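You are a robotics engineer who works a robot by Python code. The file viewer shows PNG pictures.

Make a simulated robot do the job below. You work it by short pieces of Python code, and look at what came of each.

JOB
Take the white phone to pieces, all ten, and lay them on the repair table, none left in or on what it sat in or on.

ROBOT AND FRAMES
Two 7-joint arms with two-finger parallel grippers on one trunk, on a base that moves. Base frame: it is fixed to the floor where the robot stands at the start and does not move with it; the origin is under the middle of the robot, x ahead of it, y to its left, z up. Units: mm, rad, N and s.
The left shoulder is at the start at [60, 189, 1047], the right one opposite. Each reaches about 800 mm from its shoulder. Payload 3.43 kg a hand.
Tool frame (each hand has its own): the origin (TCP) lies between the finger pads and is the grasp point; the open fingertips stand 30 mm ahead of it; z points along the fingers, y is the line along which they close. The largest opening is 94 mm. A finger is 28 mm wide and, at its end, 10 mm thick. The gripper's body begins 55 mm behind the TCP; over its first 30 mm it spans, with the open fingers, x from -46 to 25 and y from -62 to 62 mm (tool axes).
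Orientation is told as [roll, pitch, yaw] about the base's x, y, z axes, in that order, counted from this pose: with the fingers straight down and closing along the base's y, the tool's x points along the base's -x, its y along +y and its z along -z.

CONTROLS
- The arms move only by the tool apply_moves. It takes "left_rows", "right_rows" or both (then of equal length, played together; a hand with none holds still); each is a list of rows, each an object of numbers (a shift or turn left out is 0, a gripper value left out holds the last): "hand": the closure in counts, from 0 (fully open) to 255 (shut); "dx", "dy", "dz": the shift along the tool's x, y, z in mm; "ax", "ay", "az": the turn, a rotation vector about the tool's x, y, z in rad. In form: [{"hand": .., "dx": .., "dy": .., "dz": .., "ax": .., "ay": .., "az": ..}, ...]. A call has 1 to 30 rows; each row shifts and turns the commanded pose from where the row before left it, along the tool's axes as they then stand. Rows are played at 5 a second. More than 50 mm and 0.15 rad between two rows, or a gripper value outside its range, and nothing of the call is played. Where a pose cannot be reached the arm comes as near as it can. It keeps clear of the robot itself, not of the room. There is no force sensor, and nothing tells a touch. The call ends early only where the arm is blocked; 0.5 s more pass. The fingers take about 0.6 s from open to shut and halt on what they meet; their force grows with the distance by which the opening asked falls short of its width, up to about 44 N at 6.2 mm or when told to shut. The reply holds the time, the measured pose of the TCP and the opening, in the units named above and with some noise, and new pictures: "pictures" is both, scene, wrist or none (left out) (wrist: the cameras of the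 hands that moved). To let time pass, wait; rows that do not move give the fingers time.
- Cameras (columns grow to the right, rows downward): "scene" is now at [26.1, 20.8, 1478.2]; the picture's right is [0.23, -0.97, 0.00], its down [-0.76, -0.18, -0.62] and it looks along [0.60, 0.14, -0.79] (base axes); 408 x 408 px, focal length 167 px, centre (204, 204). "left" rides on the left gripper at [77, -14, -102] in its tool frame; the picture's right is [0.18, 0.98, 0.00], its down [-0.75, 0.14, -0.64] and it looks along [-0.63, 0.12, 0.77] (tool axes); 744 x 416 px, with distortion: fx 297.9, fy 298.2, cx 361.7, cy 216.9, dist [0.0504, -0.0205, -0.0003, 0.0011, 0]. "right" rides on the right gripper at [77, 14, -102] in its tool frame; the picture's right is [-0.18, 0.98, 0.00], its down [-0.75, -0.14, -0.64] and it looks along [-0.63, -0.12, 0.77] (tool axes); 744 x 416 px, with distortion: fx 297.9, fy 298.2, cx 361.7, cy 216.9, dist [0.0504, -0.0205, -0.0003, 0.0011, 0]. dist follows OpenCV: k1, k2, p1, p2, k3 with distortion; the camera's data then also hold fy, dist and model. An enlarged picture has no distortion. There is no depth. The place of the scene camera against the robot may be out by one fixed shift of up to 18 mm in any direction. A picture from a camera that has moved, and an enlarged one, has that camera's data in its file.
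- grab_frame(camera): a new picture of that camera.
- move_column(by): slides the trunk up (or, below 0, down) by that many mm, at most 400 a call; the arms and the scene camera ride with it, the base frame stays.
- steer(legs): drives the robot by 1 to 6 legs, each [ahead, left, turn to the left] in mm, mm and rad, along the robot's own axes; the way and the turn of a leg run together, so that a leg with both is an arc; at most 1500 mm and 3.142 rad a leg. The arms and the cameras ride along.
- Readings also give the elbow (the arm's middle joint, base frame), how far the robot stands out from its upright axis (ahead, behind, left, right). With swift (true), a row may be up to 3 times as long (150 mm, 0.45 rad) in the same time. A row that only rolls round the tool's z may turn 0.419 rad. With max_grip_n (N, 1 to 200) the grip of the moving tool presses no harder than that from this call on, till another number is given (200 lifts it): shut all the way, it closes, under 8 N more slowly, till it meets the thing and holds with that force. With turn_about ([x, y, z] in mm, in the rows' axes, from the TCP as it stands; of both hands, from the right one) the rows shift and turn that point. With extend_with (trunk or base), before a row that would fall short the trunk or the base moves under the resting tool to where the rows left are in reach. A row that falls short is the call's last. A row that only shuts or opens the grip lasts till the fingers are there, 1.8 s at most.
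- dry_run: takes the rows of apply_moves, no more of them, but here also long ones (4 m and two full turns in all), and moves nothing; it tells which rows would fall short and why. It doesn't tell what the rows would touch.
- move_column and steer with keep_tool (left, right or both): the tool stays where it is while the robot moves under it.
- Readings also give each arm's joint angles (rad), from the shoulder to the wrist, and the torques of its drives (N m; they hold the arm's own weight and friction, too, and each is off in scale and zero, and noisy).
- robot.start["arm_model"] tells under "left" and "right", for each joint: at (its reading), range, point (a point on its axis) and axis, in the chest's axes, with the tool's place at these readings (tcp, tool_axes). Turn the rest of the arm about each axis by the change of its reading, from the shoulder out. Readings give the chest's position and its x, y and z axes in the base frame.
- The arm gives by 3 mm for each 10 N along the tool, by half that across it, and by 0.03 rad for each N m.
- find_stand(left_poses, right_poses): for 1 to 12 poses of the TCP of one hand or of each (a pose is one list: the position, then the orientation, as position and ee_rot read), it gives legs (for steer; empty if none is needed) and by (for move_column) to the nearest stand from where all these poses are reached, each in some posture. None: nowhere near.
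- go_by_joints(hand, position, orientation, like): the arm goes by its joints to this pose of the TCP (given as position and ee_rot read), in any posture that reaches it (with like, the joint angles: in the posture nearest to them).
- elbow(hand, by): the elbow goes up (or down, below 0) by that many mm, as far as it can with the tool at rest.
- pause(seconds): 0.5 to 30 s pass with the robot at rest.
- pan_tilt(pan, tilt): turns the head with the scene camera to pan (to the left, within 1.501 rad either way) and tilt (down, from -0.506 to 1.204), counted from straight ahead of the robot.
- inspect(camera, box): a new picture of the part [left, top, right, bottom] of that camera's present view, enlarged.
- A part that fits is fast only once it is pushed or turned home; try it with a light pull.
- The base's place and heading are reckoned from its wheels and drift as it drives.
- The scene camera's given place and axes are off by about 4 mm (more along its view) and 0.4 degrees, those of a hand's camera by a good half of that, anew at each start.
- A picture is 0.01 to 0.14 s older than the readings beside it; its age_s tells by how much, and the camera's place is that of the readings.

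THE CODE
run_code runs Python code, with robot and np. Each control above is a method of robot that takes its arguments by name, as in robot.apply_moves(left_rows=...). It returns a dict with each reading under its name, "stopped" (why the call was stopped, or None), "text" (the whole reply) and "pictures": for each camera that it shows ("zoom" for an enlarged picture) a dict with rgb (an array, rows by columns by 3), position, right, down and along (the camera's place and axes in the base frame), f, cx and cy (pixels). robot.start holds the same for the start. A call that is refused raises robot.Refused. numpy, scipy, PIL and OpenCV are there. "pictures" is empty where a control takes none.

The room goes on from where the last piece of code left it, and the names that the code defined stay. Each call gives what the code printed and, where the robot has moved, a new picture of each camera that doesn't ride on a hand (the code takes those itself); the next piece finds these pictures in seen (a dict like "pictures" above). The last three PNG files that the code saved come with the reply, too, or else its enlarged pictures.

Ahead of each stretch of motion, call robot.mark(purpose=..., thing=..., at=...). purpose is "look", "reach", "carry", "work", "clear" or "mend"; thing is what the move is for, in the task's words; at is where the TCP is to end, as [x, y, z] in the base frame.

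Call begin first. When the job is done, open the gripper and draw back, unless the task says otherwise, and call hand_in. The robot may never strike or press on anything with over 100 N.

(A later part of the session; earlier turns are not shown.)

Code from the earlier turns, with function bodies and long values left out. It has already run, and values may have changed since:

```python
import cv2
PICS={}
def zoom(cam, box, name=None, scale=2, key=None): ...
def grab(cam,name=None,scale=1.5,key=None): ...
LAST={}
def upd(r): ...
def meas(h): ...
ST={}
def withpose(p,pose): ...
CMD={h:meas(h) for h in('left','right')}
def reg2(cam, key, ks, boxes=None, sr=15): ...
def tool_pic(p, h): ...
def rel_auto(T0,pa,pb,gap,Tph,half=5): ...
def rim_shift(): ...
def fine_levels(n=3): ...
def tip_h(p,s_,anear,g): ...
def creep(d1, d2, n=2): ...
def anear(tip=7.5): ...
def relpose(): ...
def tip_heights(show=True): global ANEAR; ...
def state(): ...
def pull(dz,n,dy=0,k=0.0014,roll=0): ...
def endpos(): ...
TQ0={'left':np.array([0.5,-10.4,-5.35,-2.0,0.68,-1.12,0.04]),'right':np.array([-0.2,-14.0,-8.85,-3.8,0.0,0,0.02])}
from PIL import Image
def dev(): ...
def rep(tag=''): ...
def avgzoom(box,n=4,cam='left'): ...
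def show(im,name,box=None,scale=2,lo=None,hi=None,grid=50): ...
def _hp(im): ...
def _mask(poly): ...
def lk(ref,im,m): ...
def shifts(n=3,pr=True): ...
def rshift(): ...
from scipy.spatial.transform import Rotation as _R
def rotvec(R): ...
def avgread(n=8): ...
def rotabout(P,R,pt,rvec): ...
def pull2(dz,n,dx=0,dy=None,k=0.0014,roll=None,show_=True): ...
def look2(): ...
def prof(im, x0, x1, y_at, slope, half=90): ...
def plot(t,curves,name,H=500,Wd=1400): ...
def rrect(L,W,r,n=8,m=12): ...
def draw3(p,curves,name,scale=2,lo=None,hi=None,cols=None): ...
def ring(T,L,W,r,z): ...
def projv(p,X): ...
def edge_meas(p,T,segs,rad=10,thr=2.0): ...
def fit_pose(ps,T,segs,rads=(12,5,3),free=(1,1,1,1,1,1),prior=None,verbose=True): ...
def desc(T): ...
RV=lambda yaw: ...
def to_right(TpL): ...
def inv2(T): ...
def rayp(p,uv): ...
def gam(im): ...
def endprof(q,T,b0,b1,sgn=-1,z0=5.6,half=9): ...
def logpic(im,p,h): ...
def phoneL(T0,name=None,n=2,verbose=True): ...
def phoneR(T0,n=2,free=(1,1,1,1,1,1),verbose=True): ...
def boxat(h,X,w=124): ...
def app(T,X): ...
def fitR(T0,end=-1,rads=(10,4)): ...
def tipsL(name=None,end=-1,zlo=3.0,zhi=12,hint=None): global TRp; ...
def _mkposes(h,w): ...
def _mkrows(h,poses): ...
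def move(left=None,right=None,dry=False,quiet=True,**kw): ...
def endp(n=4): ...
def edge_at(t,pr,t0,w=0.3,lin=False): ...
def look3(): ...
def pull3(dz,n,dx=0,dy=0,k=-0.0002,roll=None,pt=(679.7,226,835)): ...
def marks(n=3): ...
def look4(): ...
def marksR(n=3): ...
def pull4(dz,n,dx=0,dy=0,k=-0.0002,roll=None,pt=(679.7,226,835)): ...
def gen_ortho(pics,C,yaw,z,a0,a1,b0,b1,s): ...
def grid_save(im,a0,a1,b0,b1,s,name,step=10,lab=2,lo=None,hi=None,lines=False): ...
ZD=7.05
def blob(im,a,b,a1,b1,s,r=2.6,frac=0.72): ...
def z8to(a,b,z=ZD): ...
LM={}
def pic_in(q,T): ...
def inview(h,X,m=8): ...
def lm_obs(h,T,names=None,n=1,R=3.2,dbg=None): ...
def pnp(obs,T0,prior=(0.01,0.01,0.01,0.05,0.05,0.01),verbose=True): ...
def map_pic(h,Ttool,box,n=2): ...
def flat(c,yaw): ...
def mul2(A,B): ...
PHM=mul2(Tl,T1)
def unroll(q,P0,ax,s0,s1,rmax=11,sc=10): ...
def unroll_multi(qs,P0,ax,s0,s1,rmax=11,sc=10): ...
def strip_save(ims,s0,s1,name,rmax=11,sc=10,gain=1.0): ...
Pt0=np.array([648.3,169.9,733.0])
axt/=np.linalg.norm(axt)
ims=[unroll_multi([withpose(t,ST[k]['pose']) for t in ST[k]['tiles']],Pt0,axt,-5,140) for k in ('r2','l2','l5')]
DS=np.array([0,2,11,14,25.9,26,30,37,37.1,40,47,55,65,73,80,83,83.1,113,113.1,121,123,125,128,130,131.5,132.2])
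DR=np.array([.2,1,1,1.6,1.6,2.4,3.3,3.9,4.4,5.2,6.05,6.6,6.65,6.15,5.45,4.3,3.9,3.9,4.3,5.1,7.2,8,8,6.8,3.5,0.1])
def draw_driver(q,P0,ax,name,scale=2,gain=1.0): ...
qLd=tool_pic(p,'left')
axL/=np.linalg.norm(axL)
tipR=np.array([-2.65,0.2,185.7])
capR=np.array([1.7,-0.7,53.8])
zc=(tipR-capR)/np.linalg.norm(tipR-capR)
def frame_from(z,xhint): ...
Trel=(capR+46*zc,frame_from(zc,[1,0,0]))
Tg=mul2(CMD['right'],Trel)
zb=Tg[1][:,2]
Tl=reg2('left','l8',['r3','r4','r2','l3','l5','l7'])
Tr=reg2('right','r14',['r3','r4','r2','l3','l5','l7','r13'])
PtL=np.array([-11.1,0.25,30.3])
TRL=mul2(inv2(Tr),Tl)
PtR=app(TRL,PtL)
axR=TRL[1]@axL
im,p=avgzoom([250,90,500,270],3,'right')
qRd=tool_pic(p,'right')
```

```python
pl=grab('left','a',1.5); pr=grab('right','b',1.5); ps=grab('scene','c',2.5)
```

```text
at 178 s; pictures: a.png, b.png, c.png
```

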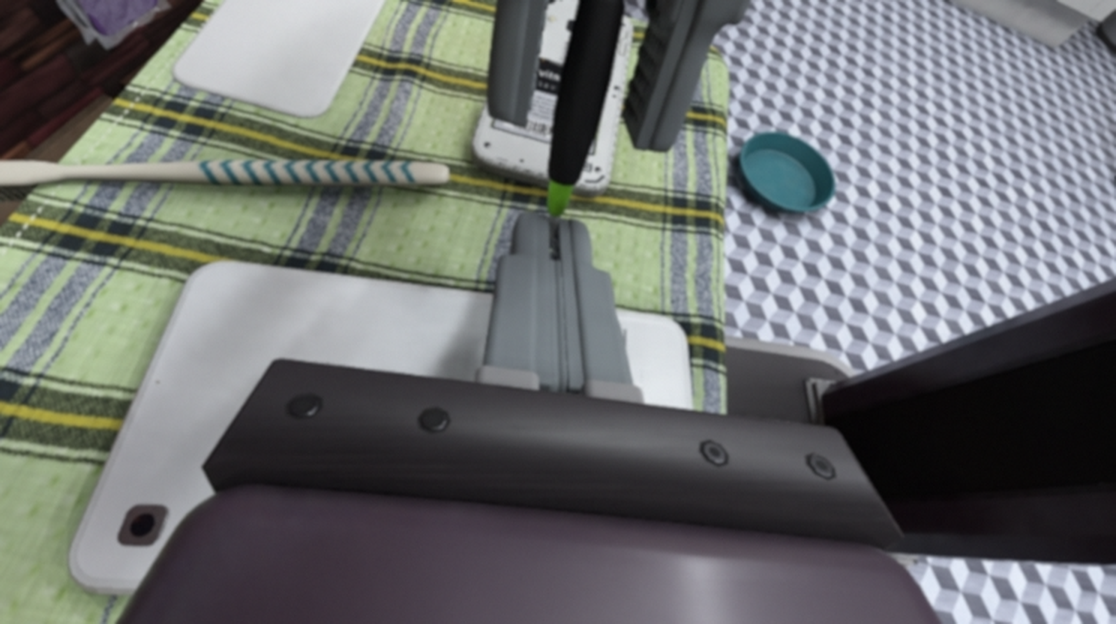

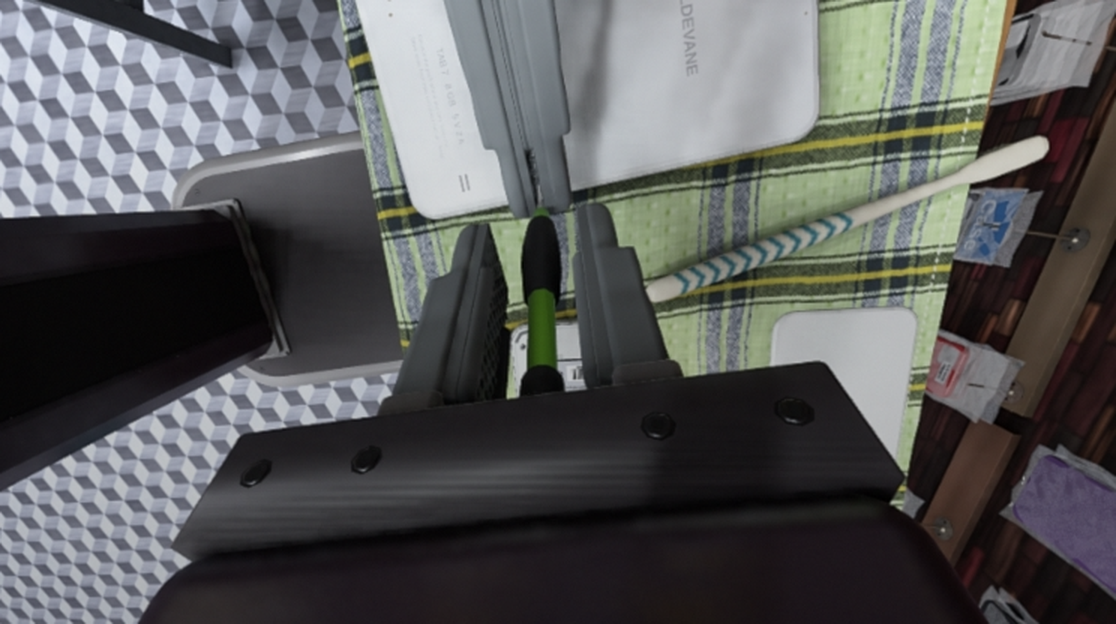

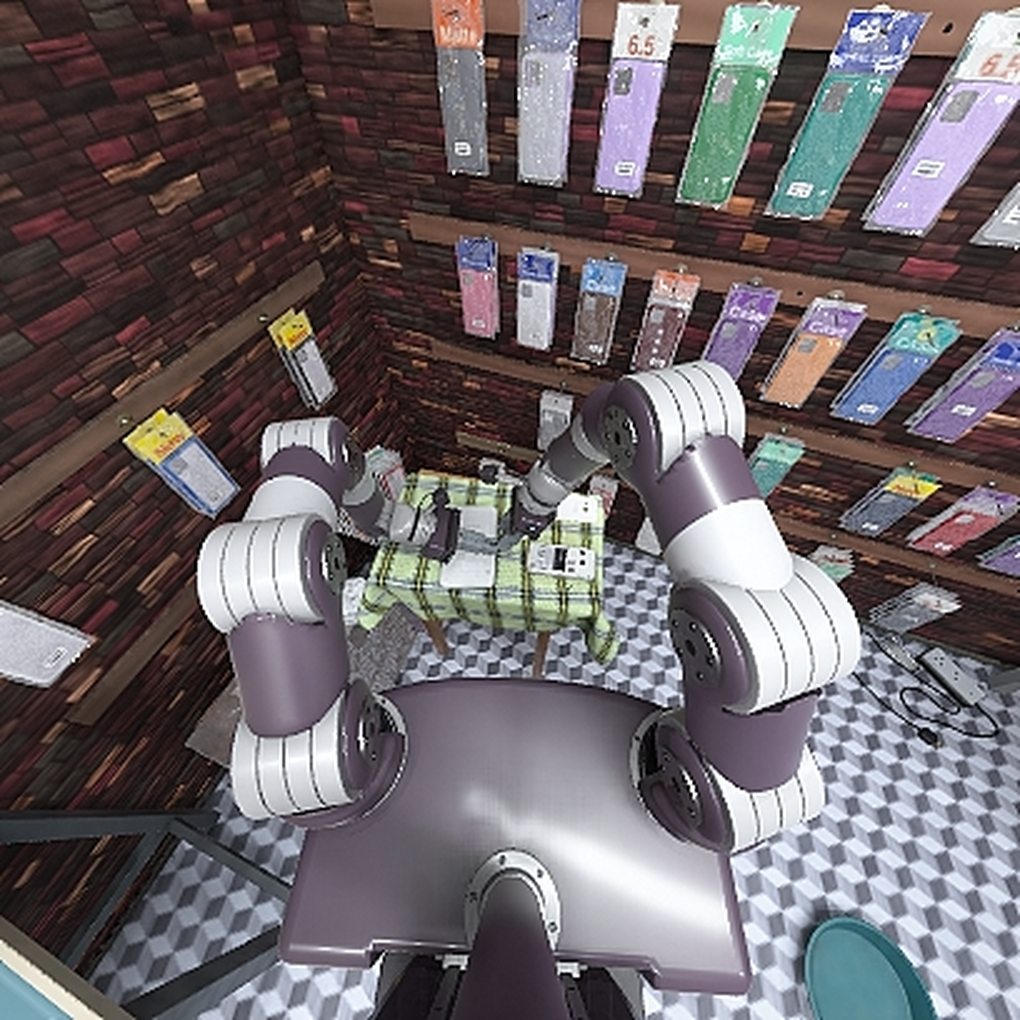

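```python
robot.mark(purpose='reach',thing='screwdriver handle',at=[float(v) for v in CMD['right'][0]])
TQ0['left']=np.array(LAST['left_joint torques']); TQ0['right']=np.array(LAST['right_joint torques'])
P,R=CMD['right']
r=move(right=[dict(p=P+R@np.array([-0.8,0.2,0]),n=1),dict(gap=0,n=1),dict(n=3)],max_grip_n=200)
print(LAST['right_finger_gap'],LAST['left_finger_gap']); rep()
im,p=avgzoom([290,120,430,270],2,'right'); Image.fromarray(gam(im) if False else np.clip(255*(im/255)**0.6,0,255).astype(np.uint8)).save('a.png'); print(im.shape)
pl=grab('left','b',1.5)
```

```text
14.6 1.5
 devL [-0.1 -0.8  0.3] devR [ 0.19  0.51 -0.4 ] 
   FL [-1.18 -0.11  1.36  0.21 -0.12  0.21] FR [ 1.28  0.56 -0.44 -0.21  0.28  0.1 ]
(417, 744, 3)
at 179 s; pictures: scene, a.png, b.png
```

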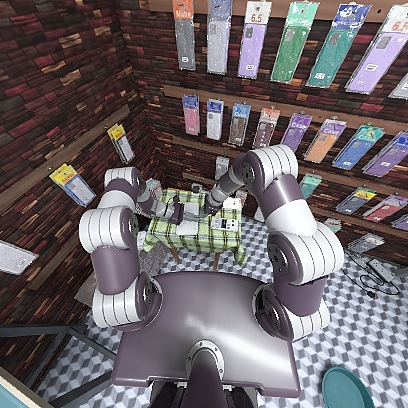

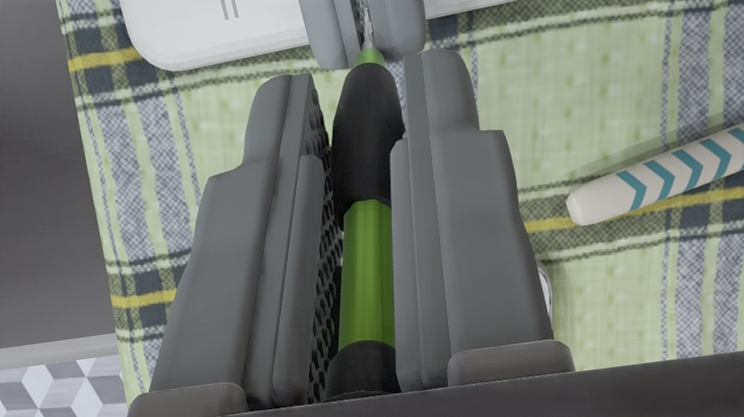

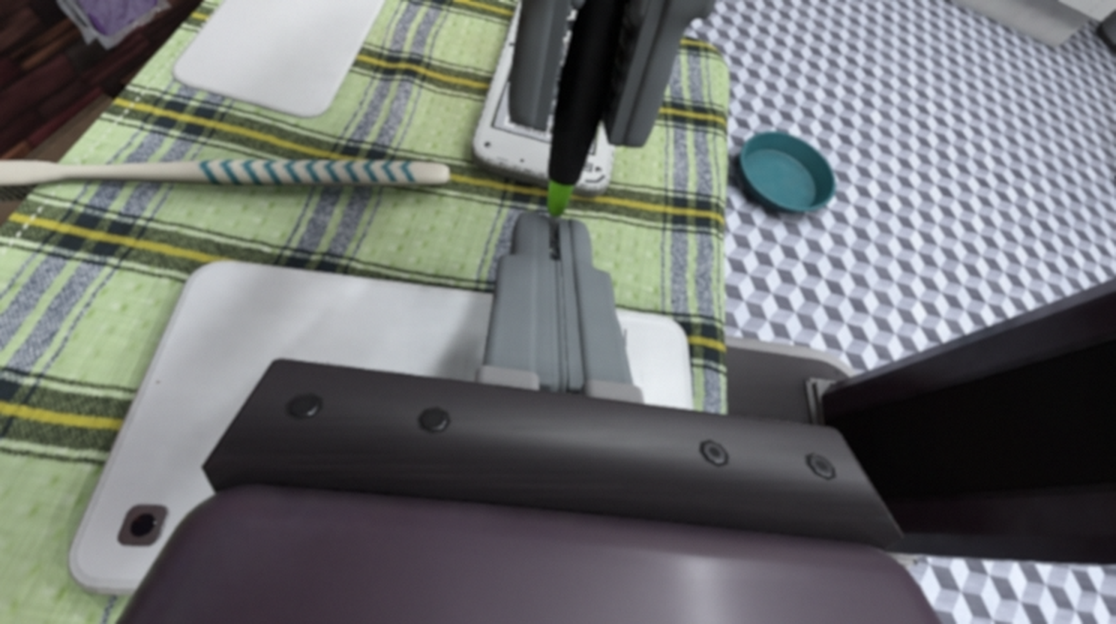

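```python
def scr_map(nm,T=None,z=None): return app(PHM if T is None else T,np.r_[LM[nm],ZD if z is None else z])
print(PHM[0],{k:np.round(scr_map(k),1).tolist() for k in LM if k[0]=='s'})
def RLn(a):
    return np.array([[0,-1,0],[-np.sin(a),0,-np.cos(a)],[np.cos(a),0,-np.sin(a)]])
print(np.abs(RLn(0.45)-CMD['left'][1]).max())
S=scr_map('s_br')
Phov=S+np.array([-1.5,-0.5,86.3+12])
Lw=[dict(gap=94,n=2),dict(n=1),dict(p=[665,215,790],R=RLn(0.22),n=4)]
Rw=[dict(n=2),dict(d=[0,-14,12],n=1),dict(p=Phov,R=RV(-2.3),n=7)]
r=move(left=Lw,right=Rw,dry=True)
```

```text
[661.758  56.462 729.319] {'s_tl': [682.1, -6.0, 736.6], 's_tr': [629.1, 3.2, 736.6], 's_ml': [690.3, 40.1, 736.5], 's_mr': [631.5, 55.9, 736.3], 's_bl': [694.1, 111.8, 736.2], 's_br': [639.9, 114.1, 736.1]}
3.3306690738754696e-16
every row is in reach
at 179 s; pictures: scene
```

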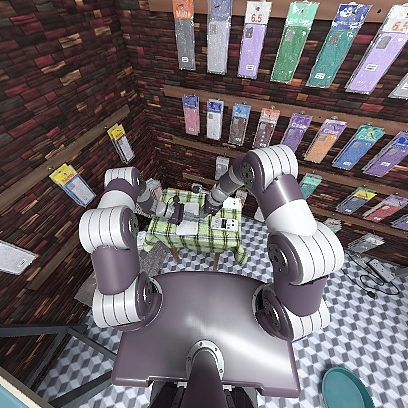

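```python
robot.mark(purpose='carry',thing='screwdriver to the first screw',at=[float(v) for v in Phov])
r=move(left=Lw,right=Rw)
print(LAST['right_finger_gap'],LAST['left_finger_gap'],dev(),np.round(LAST['right_joint angles'],2),np.round(LAST['left_joint angles'],2))
pl=grab('left','a',1.5); pr=grab('right','b',1.5)
im,p=avgzoom(boxat('right',np.array([0,0,88.]),w=124),3,'right'); q=tool_pic(p,'right'); q['rgb']=im
Image.fromarray(np.clip(im,0,255).astype(np.uint8)).resize((1488,834),Image.BICUBIC).save('c.png')
```

```text
14.6 93.7 {'left': array([ 0.4, -0.6, -1.8]), 'right': array([-0.43, -0.53, -0.31])} [-0.46  0.57  0.28  1.82 -0.    0.48  2.75] [ 0.24  0.97  0.7   1.24 -1.86 -1.41 -2.92]
at 182 s; pictures: scene, a.png, b.png, c.png
```

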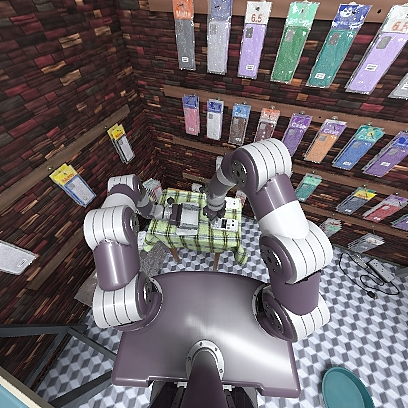

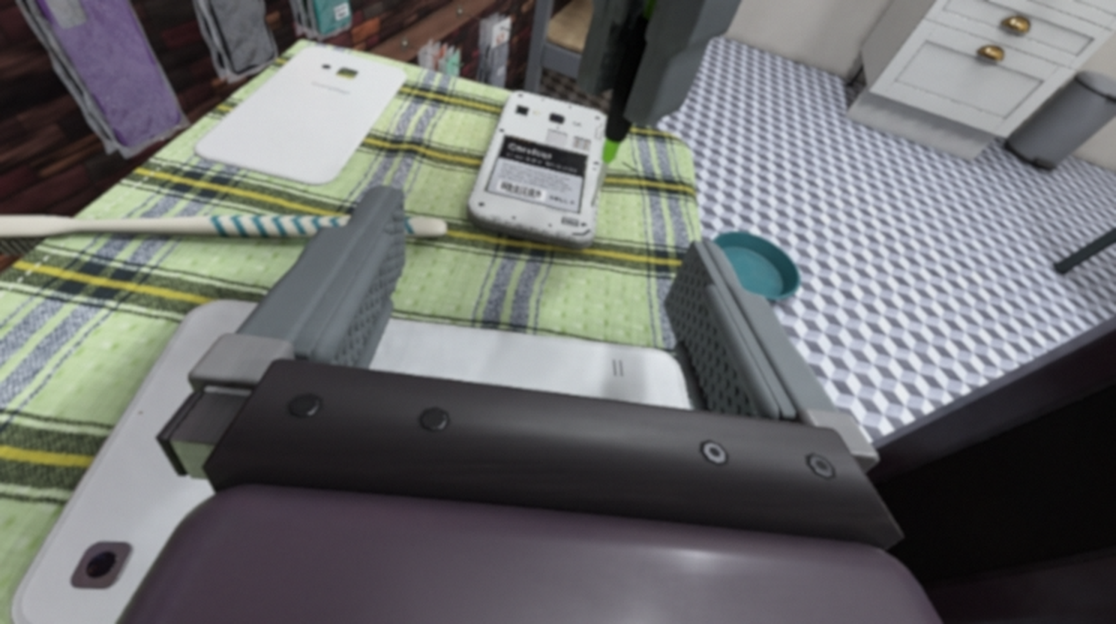

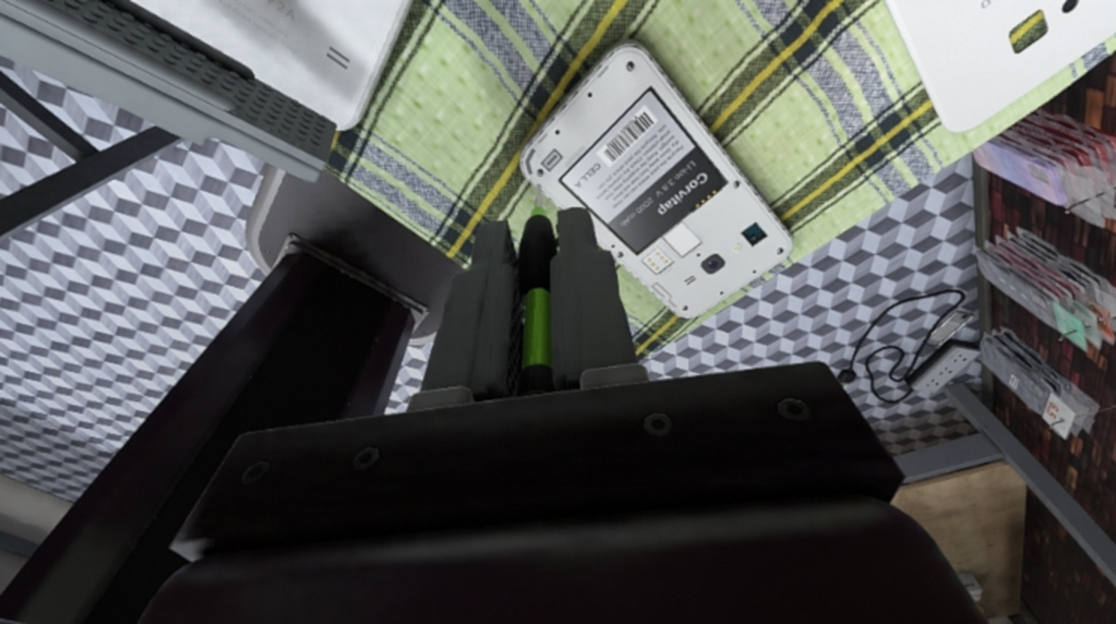

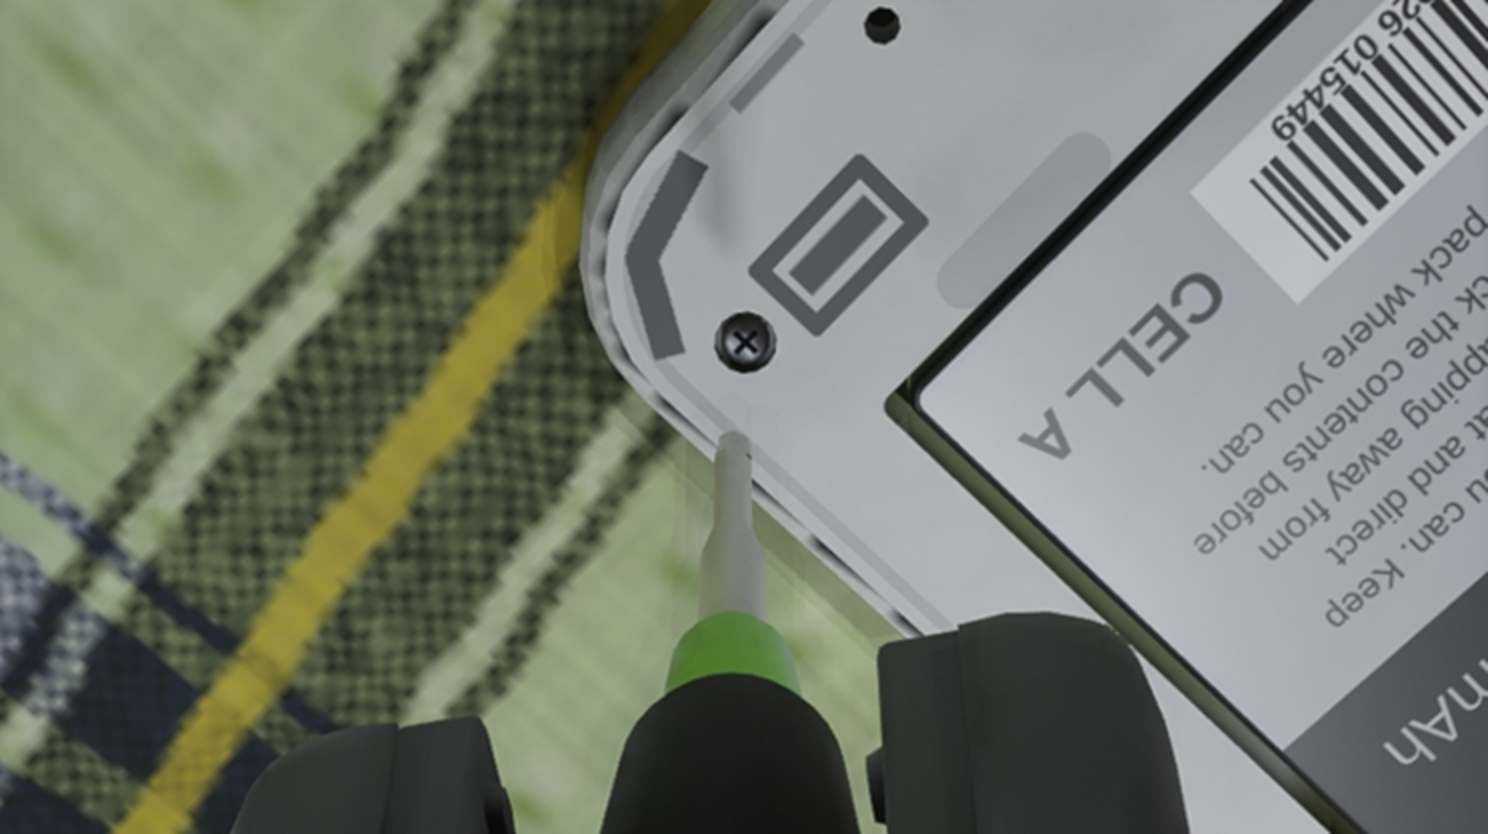

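```python
def guess(h,Tph=None):
    P,R=CMD[h]; return mul2(inv2((P+np.array([1.5,0.5,-0.5]),R)),PHM if Tph is None else Tph)
TP={}
for h in ('right','left'):
    T=guess(h)
    for it in range(2):
        obs=lm_obs(h,T,n=2,R=4 if it==0 else 2.5,dbg='a' if h=='right' else 'b'); T=pnp(obs,T)
    TP[h]=T; Tt=mul2(PHM,inv2(T)); print(h,'tool in map',np.round(Tt[0],2),'cmd',np.round(CMD[h][0],2),np.round(rotvec(Tt[1]@CMD[h][1].T),4))
tipR=np.array([0,0,86.3])
tip_ph=app(inv2(TP['right']),tipR); print('tip in phone',tip_ph,LM['s_br'])
im,p=avgzoom(boxat('left',app(TP['left'],tip_ph+[0,0,-2]),w=80),4,'left'); qL=tool_pic(p,'left'); qL['rgb']=im
Image.fromarray(np.clip(im,0,255).astype(np.uint8)).resize((1488,834),Image.BICUBIC).save('c.png')
print(projv(qL,app(TP['left'],tip_ph))*2,projv(q,tipR)*2)
```

```text
pnp {'s_tl': 0.4, 's_tr': 0.2, 's_ml': 0.3, 's_mr': 0.4, 's_bl': 0.0, 's_br': 0.4, 'h1': 0.1, 'h2': 0.1, 'h3': 0.3, 'h4': 0.1, 'h5': 0.3, 'h6': 0.3}
pnp {'s_tl': 0.4, 's_tr': 0.2, 's_ml': 0.4, 's_mr': 0.4, 's_bl': 0.0, 's_br': 0.4, 'h1': 0.1, 'h2': 0.1, 'h3': 0.3, 'h4': 0.3, 'h5': 0.4, 'h6': 0.3}
right tool in map [639.57 113.66 834.7 ] cmd [638.43 113.63 834.41] [ 0.004 -0.003  0.005]
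pnp {'h5': 0.0}
pnp {'s_tl': 0.1, 's_tr': 0.2, 's_ml': 0.1, 's_mr': 0.2, 's_bl': 0.1, 's_br': 0.2, 'h1': 0.4, 'h2': 0.3, 'h3': 0.2, 'h4': 0.3, 'h5': 0.0, 'h6': 0.3}
left tool in map [666.11 216.84 787.89] cmd [665. 215. 790.] [ 0.004 -0.003 -0.001]
tip in phone [-54.936 -27.616  19.336] [-55.154 -27.5  ]
[770.751 393.032] [745.672 432.865]
at 182 s; pictures: a.png, b.png, c.png
```

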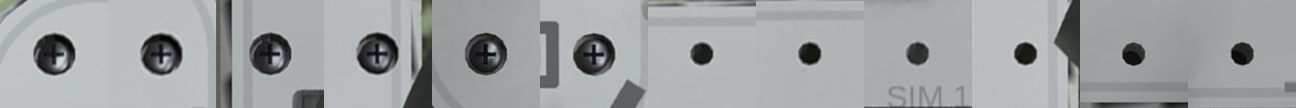

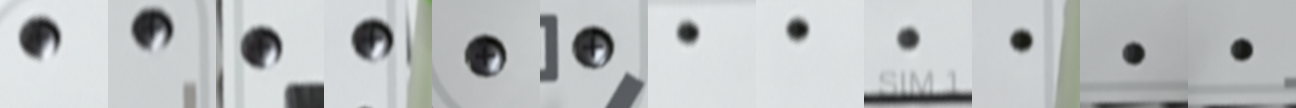

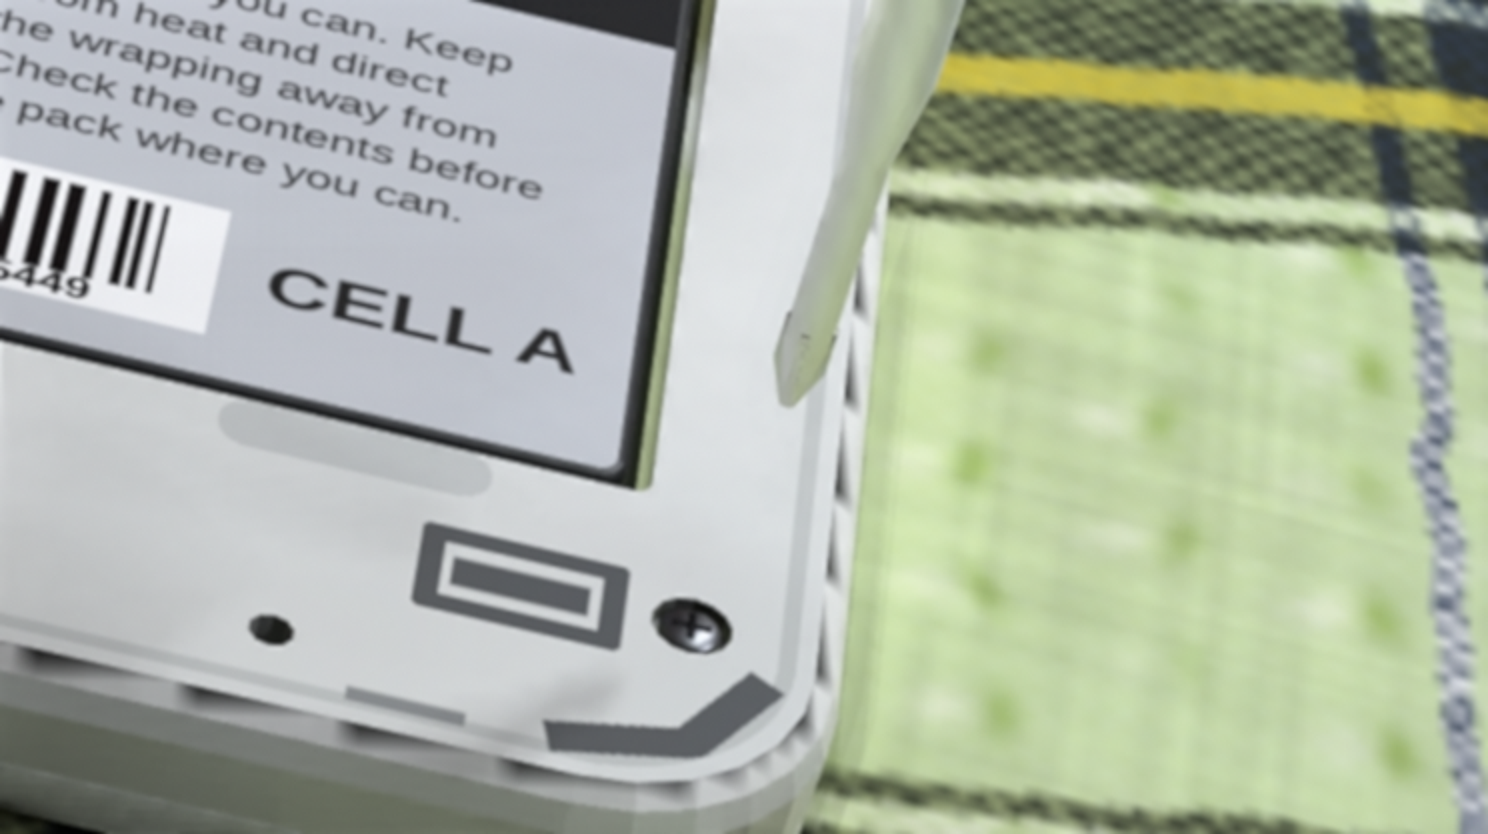

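```python
def tri(rays):
    A=0;b=0
    for o,d in rays:
        d=d/np.linalg.norm(d); M=np.eye(3)-np.outer(d,d); A=A+M; b=b+M@o
    X=np.linalg.solve(A,b); return X,[round(float(np.linalg.norm(np.cross(X-o,d/np.linalg.norm(d)))),3) for o,d in rays]
T_RL=mul2(TP['right'],inv2(TP['left']))   # left tool in right tool
qLr=pic_in(qL,inv2(T_RL))
X,e=tri([rayp(qLr,(789/2,405.5/2)),rayp(q,(734.5/2,434/2))]); print(X,e)
tipR=X; print('tip in phone',app(inv2(TP['right']),tipR))
im,p=avgzoom(boxat('left',app(inv2(T_RL),np.array([[0,0,90.],[0,0,20]])),w=80),3,'left'); q2=tool_pic(p,'left'); q2['rgb']=im; q2=pic_in(q2,inv2(T_RL))
ax=np.array([0,0,-44.])-tipR; ax/=np.linalg.norm(ax)
_=draw_driver(q2,tipR,ax,'a'); _=draw_driver(q,tipR,ax,'b')
```

```text
[-0.163 -0.735 86.529] [0.154, 0.154]
tip in phone [-55.235 -28.308  19.11 ]
at 182 s; pictures: a.png, b.png
```

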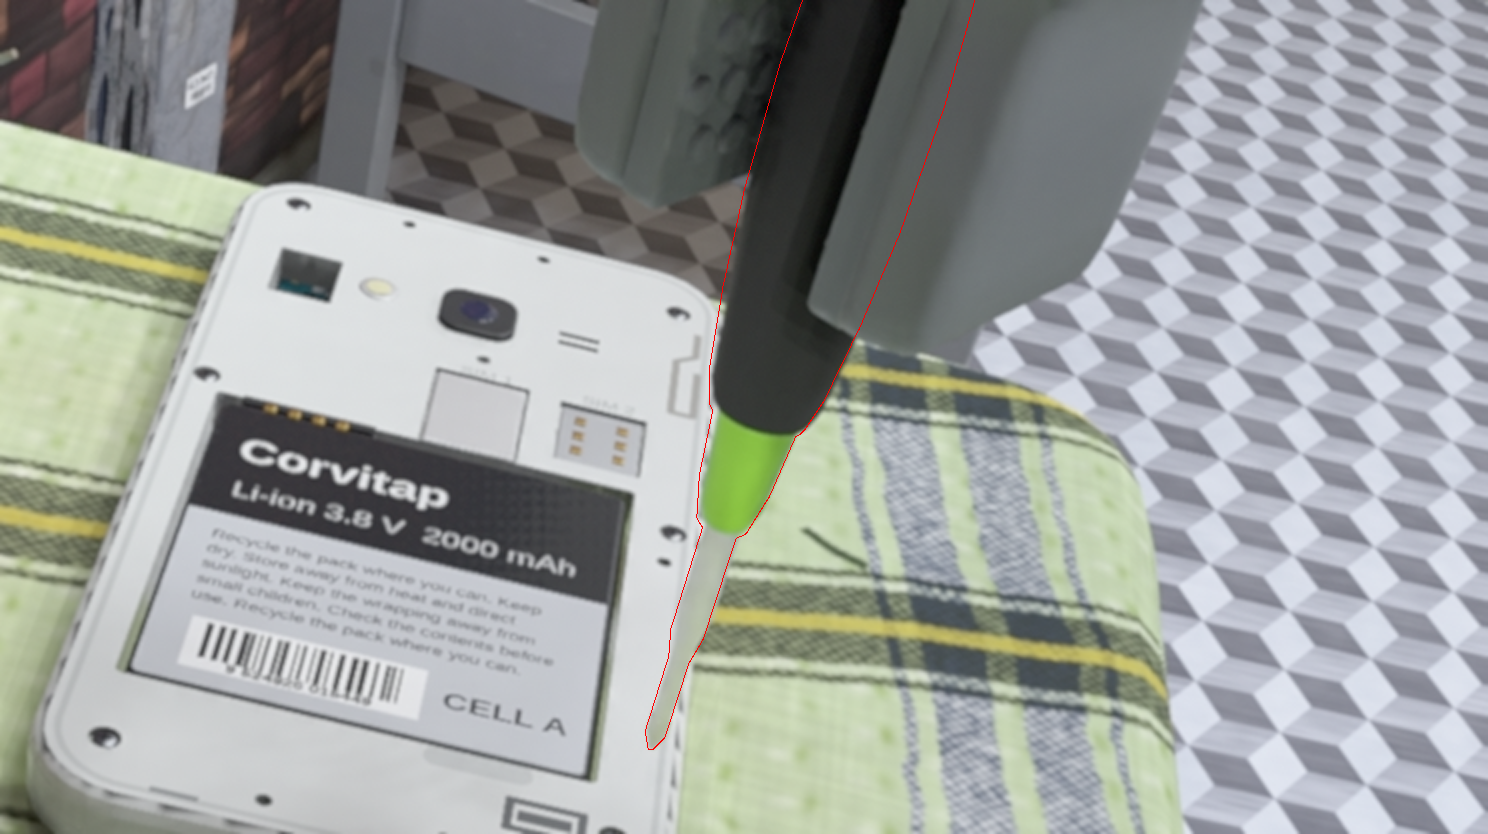

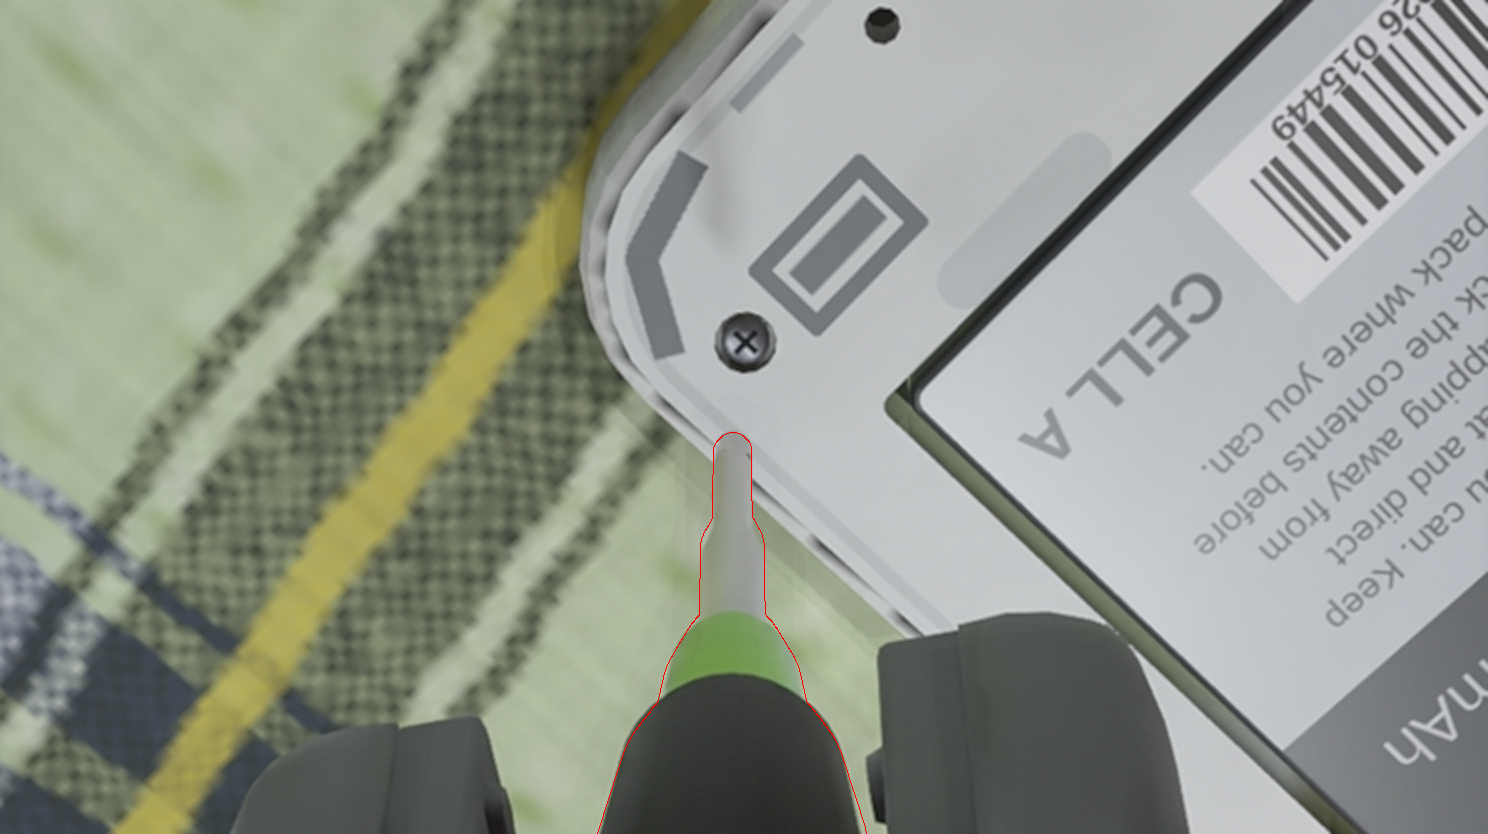

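```python
def phone_in(h,n=1,verbose=False,dbg=None,T=None):
    T=guess(h) if T is None else T
    obs=lm_obs(h,T,n=n,R=4,dbg=dbg)
    if len(obs)>=3: T=pnp(obs,T,verbose=False)
    obs=lm_obs(h,T,n=n,R=1.5+1.5,dbg=dbg); T=pnp(obs,T,verbose=verbose)
    if len(obs)<5: print('few landmarks',h,len(obs))
    TP[h]=T; return T
def tipviews(nm,names=('a','b'),n=3,wl=62,wr=62,dz=2):
    out={}
    for h,name,w in (('left',names[0],wl),('right',names[1],wr)):
        im,p=avgzoom(boxat(h,app(TP[h],np.r_[LM[nm],ZD+dz]),w=w),n,h); q=tool_pic(p,h); q['rgb']=im; out[h]=pic_in(q,TP[h])
        if name: Image.fromarray(np.clip(im,0,255).astype(np.uint8)).resize((1116,626),Image.BICUBIC).save(name+'.png')
    return out
tp=app(inv2(TP['right']),tipR); d=PHM[1]@(np.r_[LM['s_br'],ZD+2]-tp); print(d)
robot.mark(purpose='work',thing='first screw',at=[float(v) for v in CMD['right'][0]+d])
r=move(right=[dict(d=d,n=2)])
phone_in('right'); print('tip',app(inv2(TP['right']),tipR)-np.r_[LM['s_br'],ZD])
V=tipviews('s_br')
tp=app(inv2(TP['right']),tipR); print({h:np.round(projv(V[h],tp)*1.5,1) for h in V})
```

```text
[  0.806  -0.203 -10.058]
tip [0.255 0.276 2.312]
{'left': array([569.3, 309.6]), 'right': array([577.2, 318.6])}
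at 183 s; pictures: scene, a.png, b.png
```

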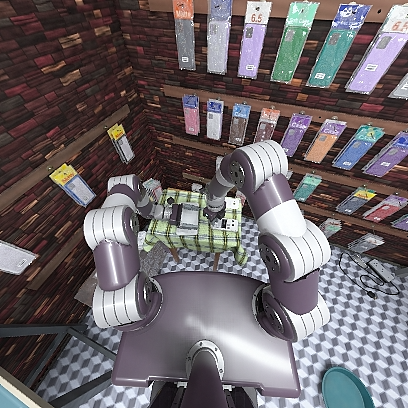

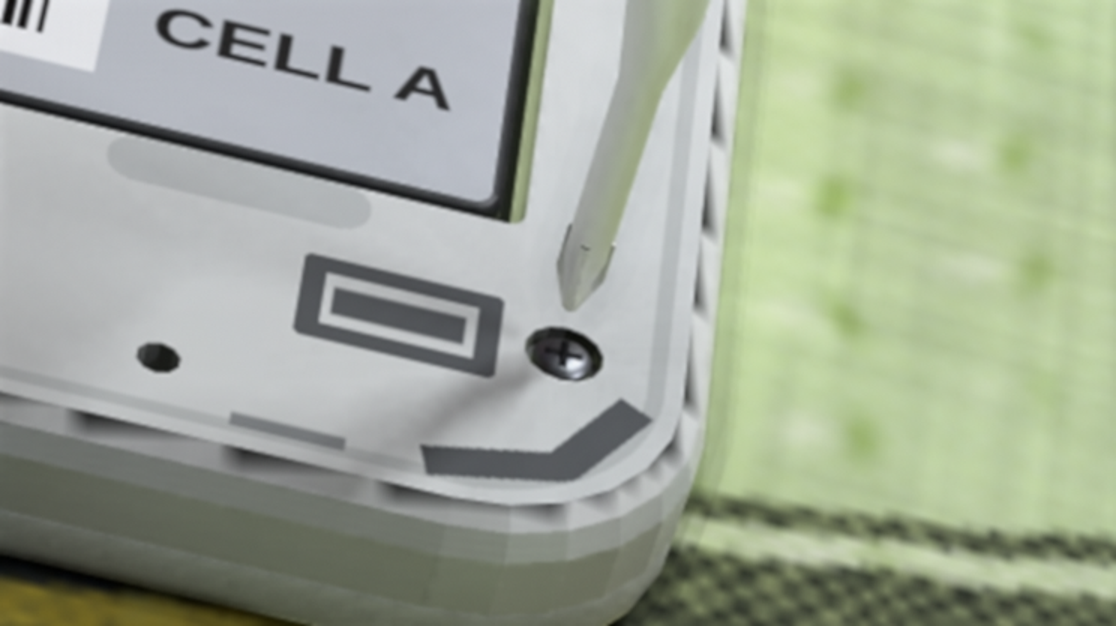

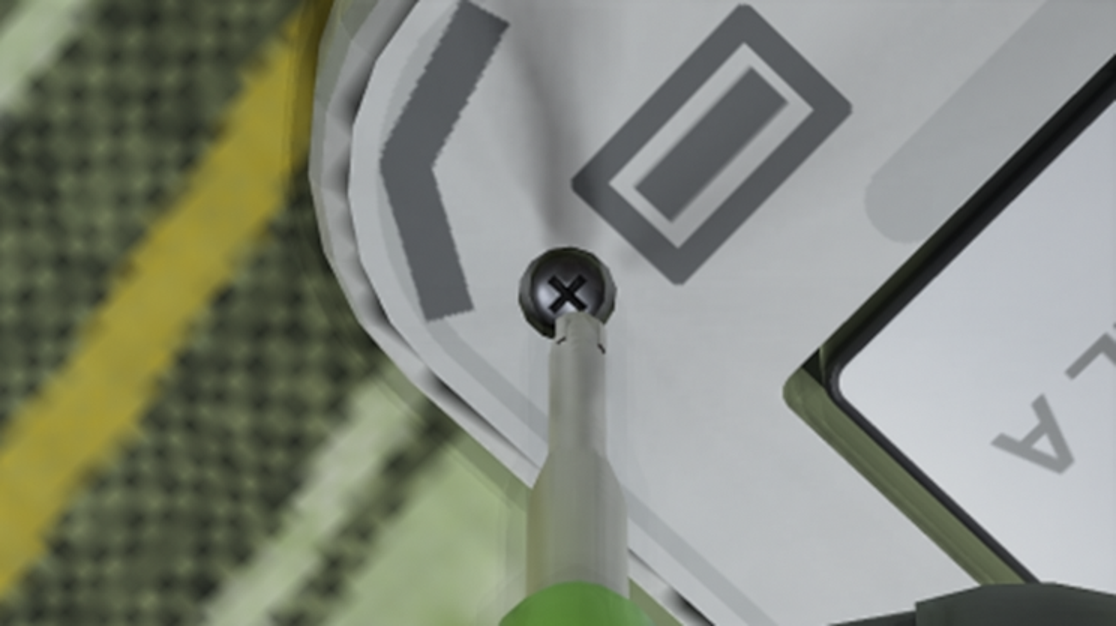

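```python
TQ0['right']=np.array(LAST['right_joint torques'])
tp=app(inv2(TP['right']),tipR); d=PHM[1]@(np.r_[LM['s_br'],ZD-1.8]-tp); print(d)
r=move(right=[dict(d=d,n=2)])
phone_in('right'); print('tip',app(inv2(TP['right']),tipR)-np.r_[LM['s_br'],ZD]); rep()
V=tipviews('s_br')
tp=app(inv2(TP['right']),tipR); print({h:np.round(projv(V[h],tp)*1.5,1) for h in V})
```

```text
[-0.245  0.265 -4.114]
tip [-0.344  0.209 -0.181]
 devL [ 0.3 -0.5 -1.7] devR [-0.5   0.31  2.96] 
   FL [-0.64 -0.4   0.93  0.22 -0.05  0.16] FR [-2.42 -1.59 -1.57  0.14 -0.65 -0.04]
{'left': array([555.6, 362.3]), 'right': array([559.5, 283. ])}
at 183 s; pictures: scene, a.png, b.png
```

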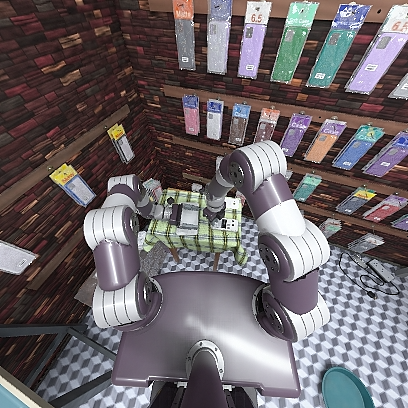

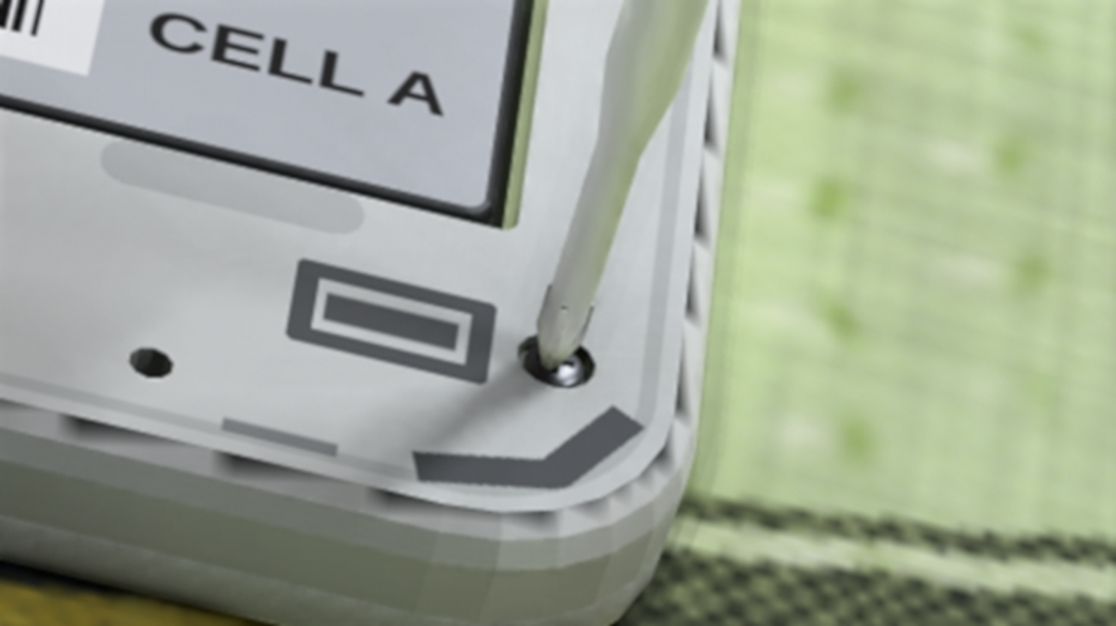

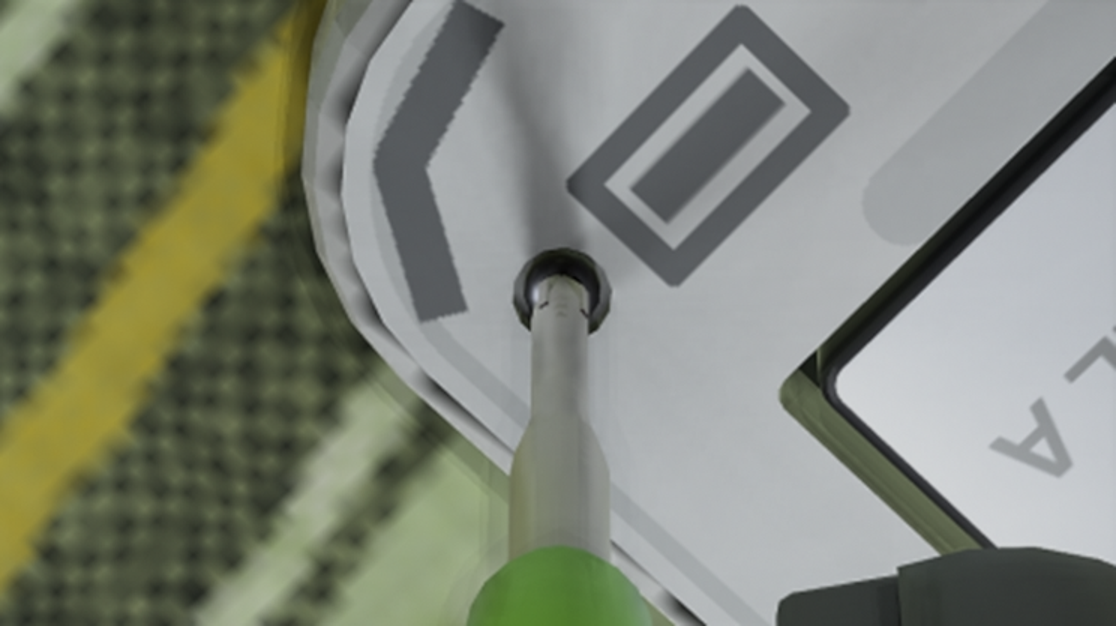

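```python
def yaw_of(R):
    x=-R[:,0]; return np.arctan2(x[1],x[0])
def roll(ang,step=0.41,pt=None,rise=0.0):
    pt=tipR if pt is None else pt
    n=int(np.ceil(abs(ang)/step-1e-9)); rows=[dict(az=-ang/n) for i in range(n)]
    r=robot.apply_moves(right_rows=rows,turn_about=[float(pt[0]),float(pt[1]),0.0]); upd(r)
    P,R=CMD['right']; c=P+R@np.r_[pt[:2],0]; R1=R@_R.from_rotvec([0,0,-ang]).as_matrix()
    short=[k for k in r if 'out of reach' in k and r[k]]
    if r['stopped'] or short: print('STOPPED',r['stopped'],short,r['text'][:400]); CMD['right']=meas('right')
    else: CMD['right']=(c-R1@np.r_[pt[:2],0],R1)
    return r
TL0=TP['left']; phone_in('left',T=TL0); TL1=TP['left']; print('phone moved',np.round(mul2(inv2(TL0),TL1)[0],2),np.round(rotvec(mul2(inv2(TL0),TL1)[1]),4))
r=roll(2.0)
phone_in('right'); phone_in('left',T=TL1); TL2=TP['left']; print('phone moved',np.round(mul2(inv2(TL1),TL2)[0],2),np.round(rotvec(mul2(inv2(TL1),TL2)[1]),4))
print('tip',app(inv2(TP['right']),tipR)-np.r_[LM['s_br'],ZD]); rep()
V=tipviews('s_br')
tp=app(inv2(TP['right']),tipR); print({h:np.round(projv(V[h],tp)*1.5,1) for h in V})
```

```text
phone moved [ 0.12  0.12 -0.06] [ 0.005 -0.003 -0.001]
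phone moved [-0.73  0.05  0.14] [0.001 0.001 0.019]
tip [-0.245 -1.095 -0.938]
 devL [ 0.3 -0.4 -1.8] devR [-0.1   0.89  2.16] 
   FL [-0.35  0.2   0.84  0.15 -0.05  0.13] FR [-0.93 -0.65 -2.28 -0.02 -0.05 -0.02]
{'left': array([580.6, 381.6]), 'right': array([559.5, 257.1])}
at 185 s; pictures: scene, a.png, b.png
```

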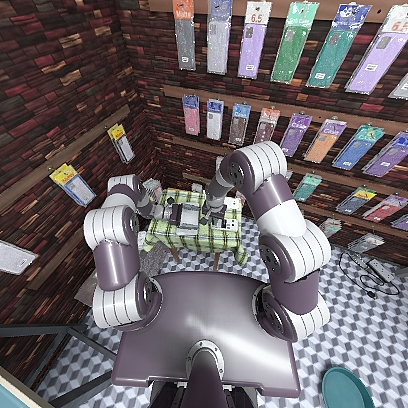

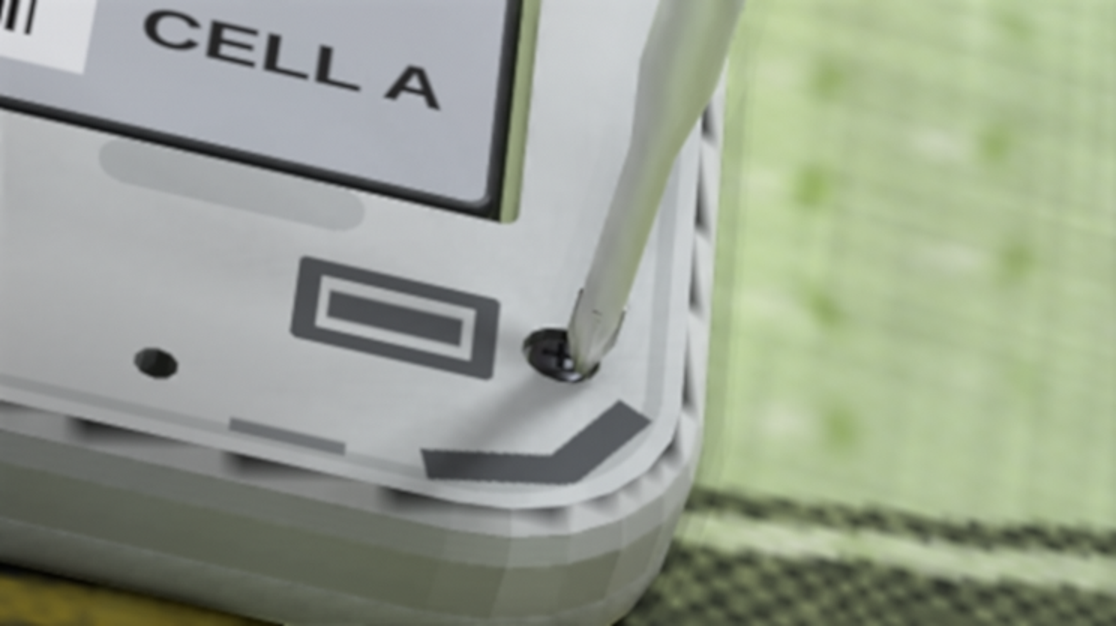

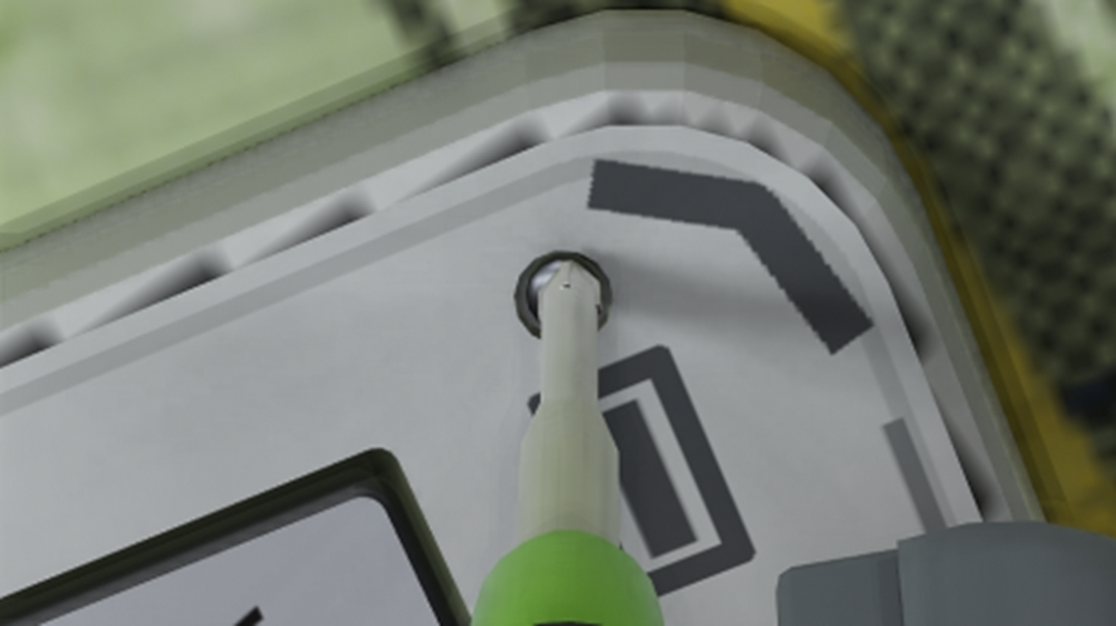

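```python
pl=grab('left','a',1.5); pr=grab('right','b',1.5)
im,p=avgzoom([300,150,420,270],3,'right'); Image.fromarray(np.clip(255*(im/255)**0.6,0,255).astype(np.uint8)).resize((1488,834),Image.BICUBIC).save('c.png')
print([k for k in PICS.keys()][-60:])
```

```text
['s_phone0', 'r0', 'l0', 'r_phone0', 'l_phone0', 's_table0', 's_all0', 'r1', 'r1_near', 'r1_all', 'l1', 'rf_m', 'rf_p', 'lf_m', 'lf_p', 's_floor', 's_wall', 'l_wall', 'l5_side', 'l6_end', 'l6_far', 'l7_end', 'r9', 'tmp', 'r_level']
at 185 s; pictures: a.png, b.png, c.png
```

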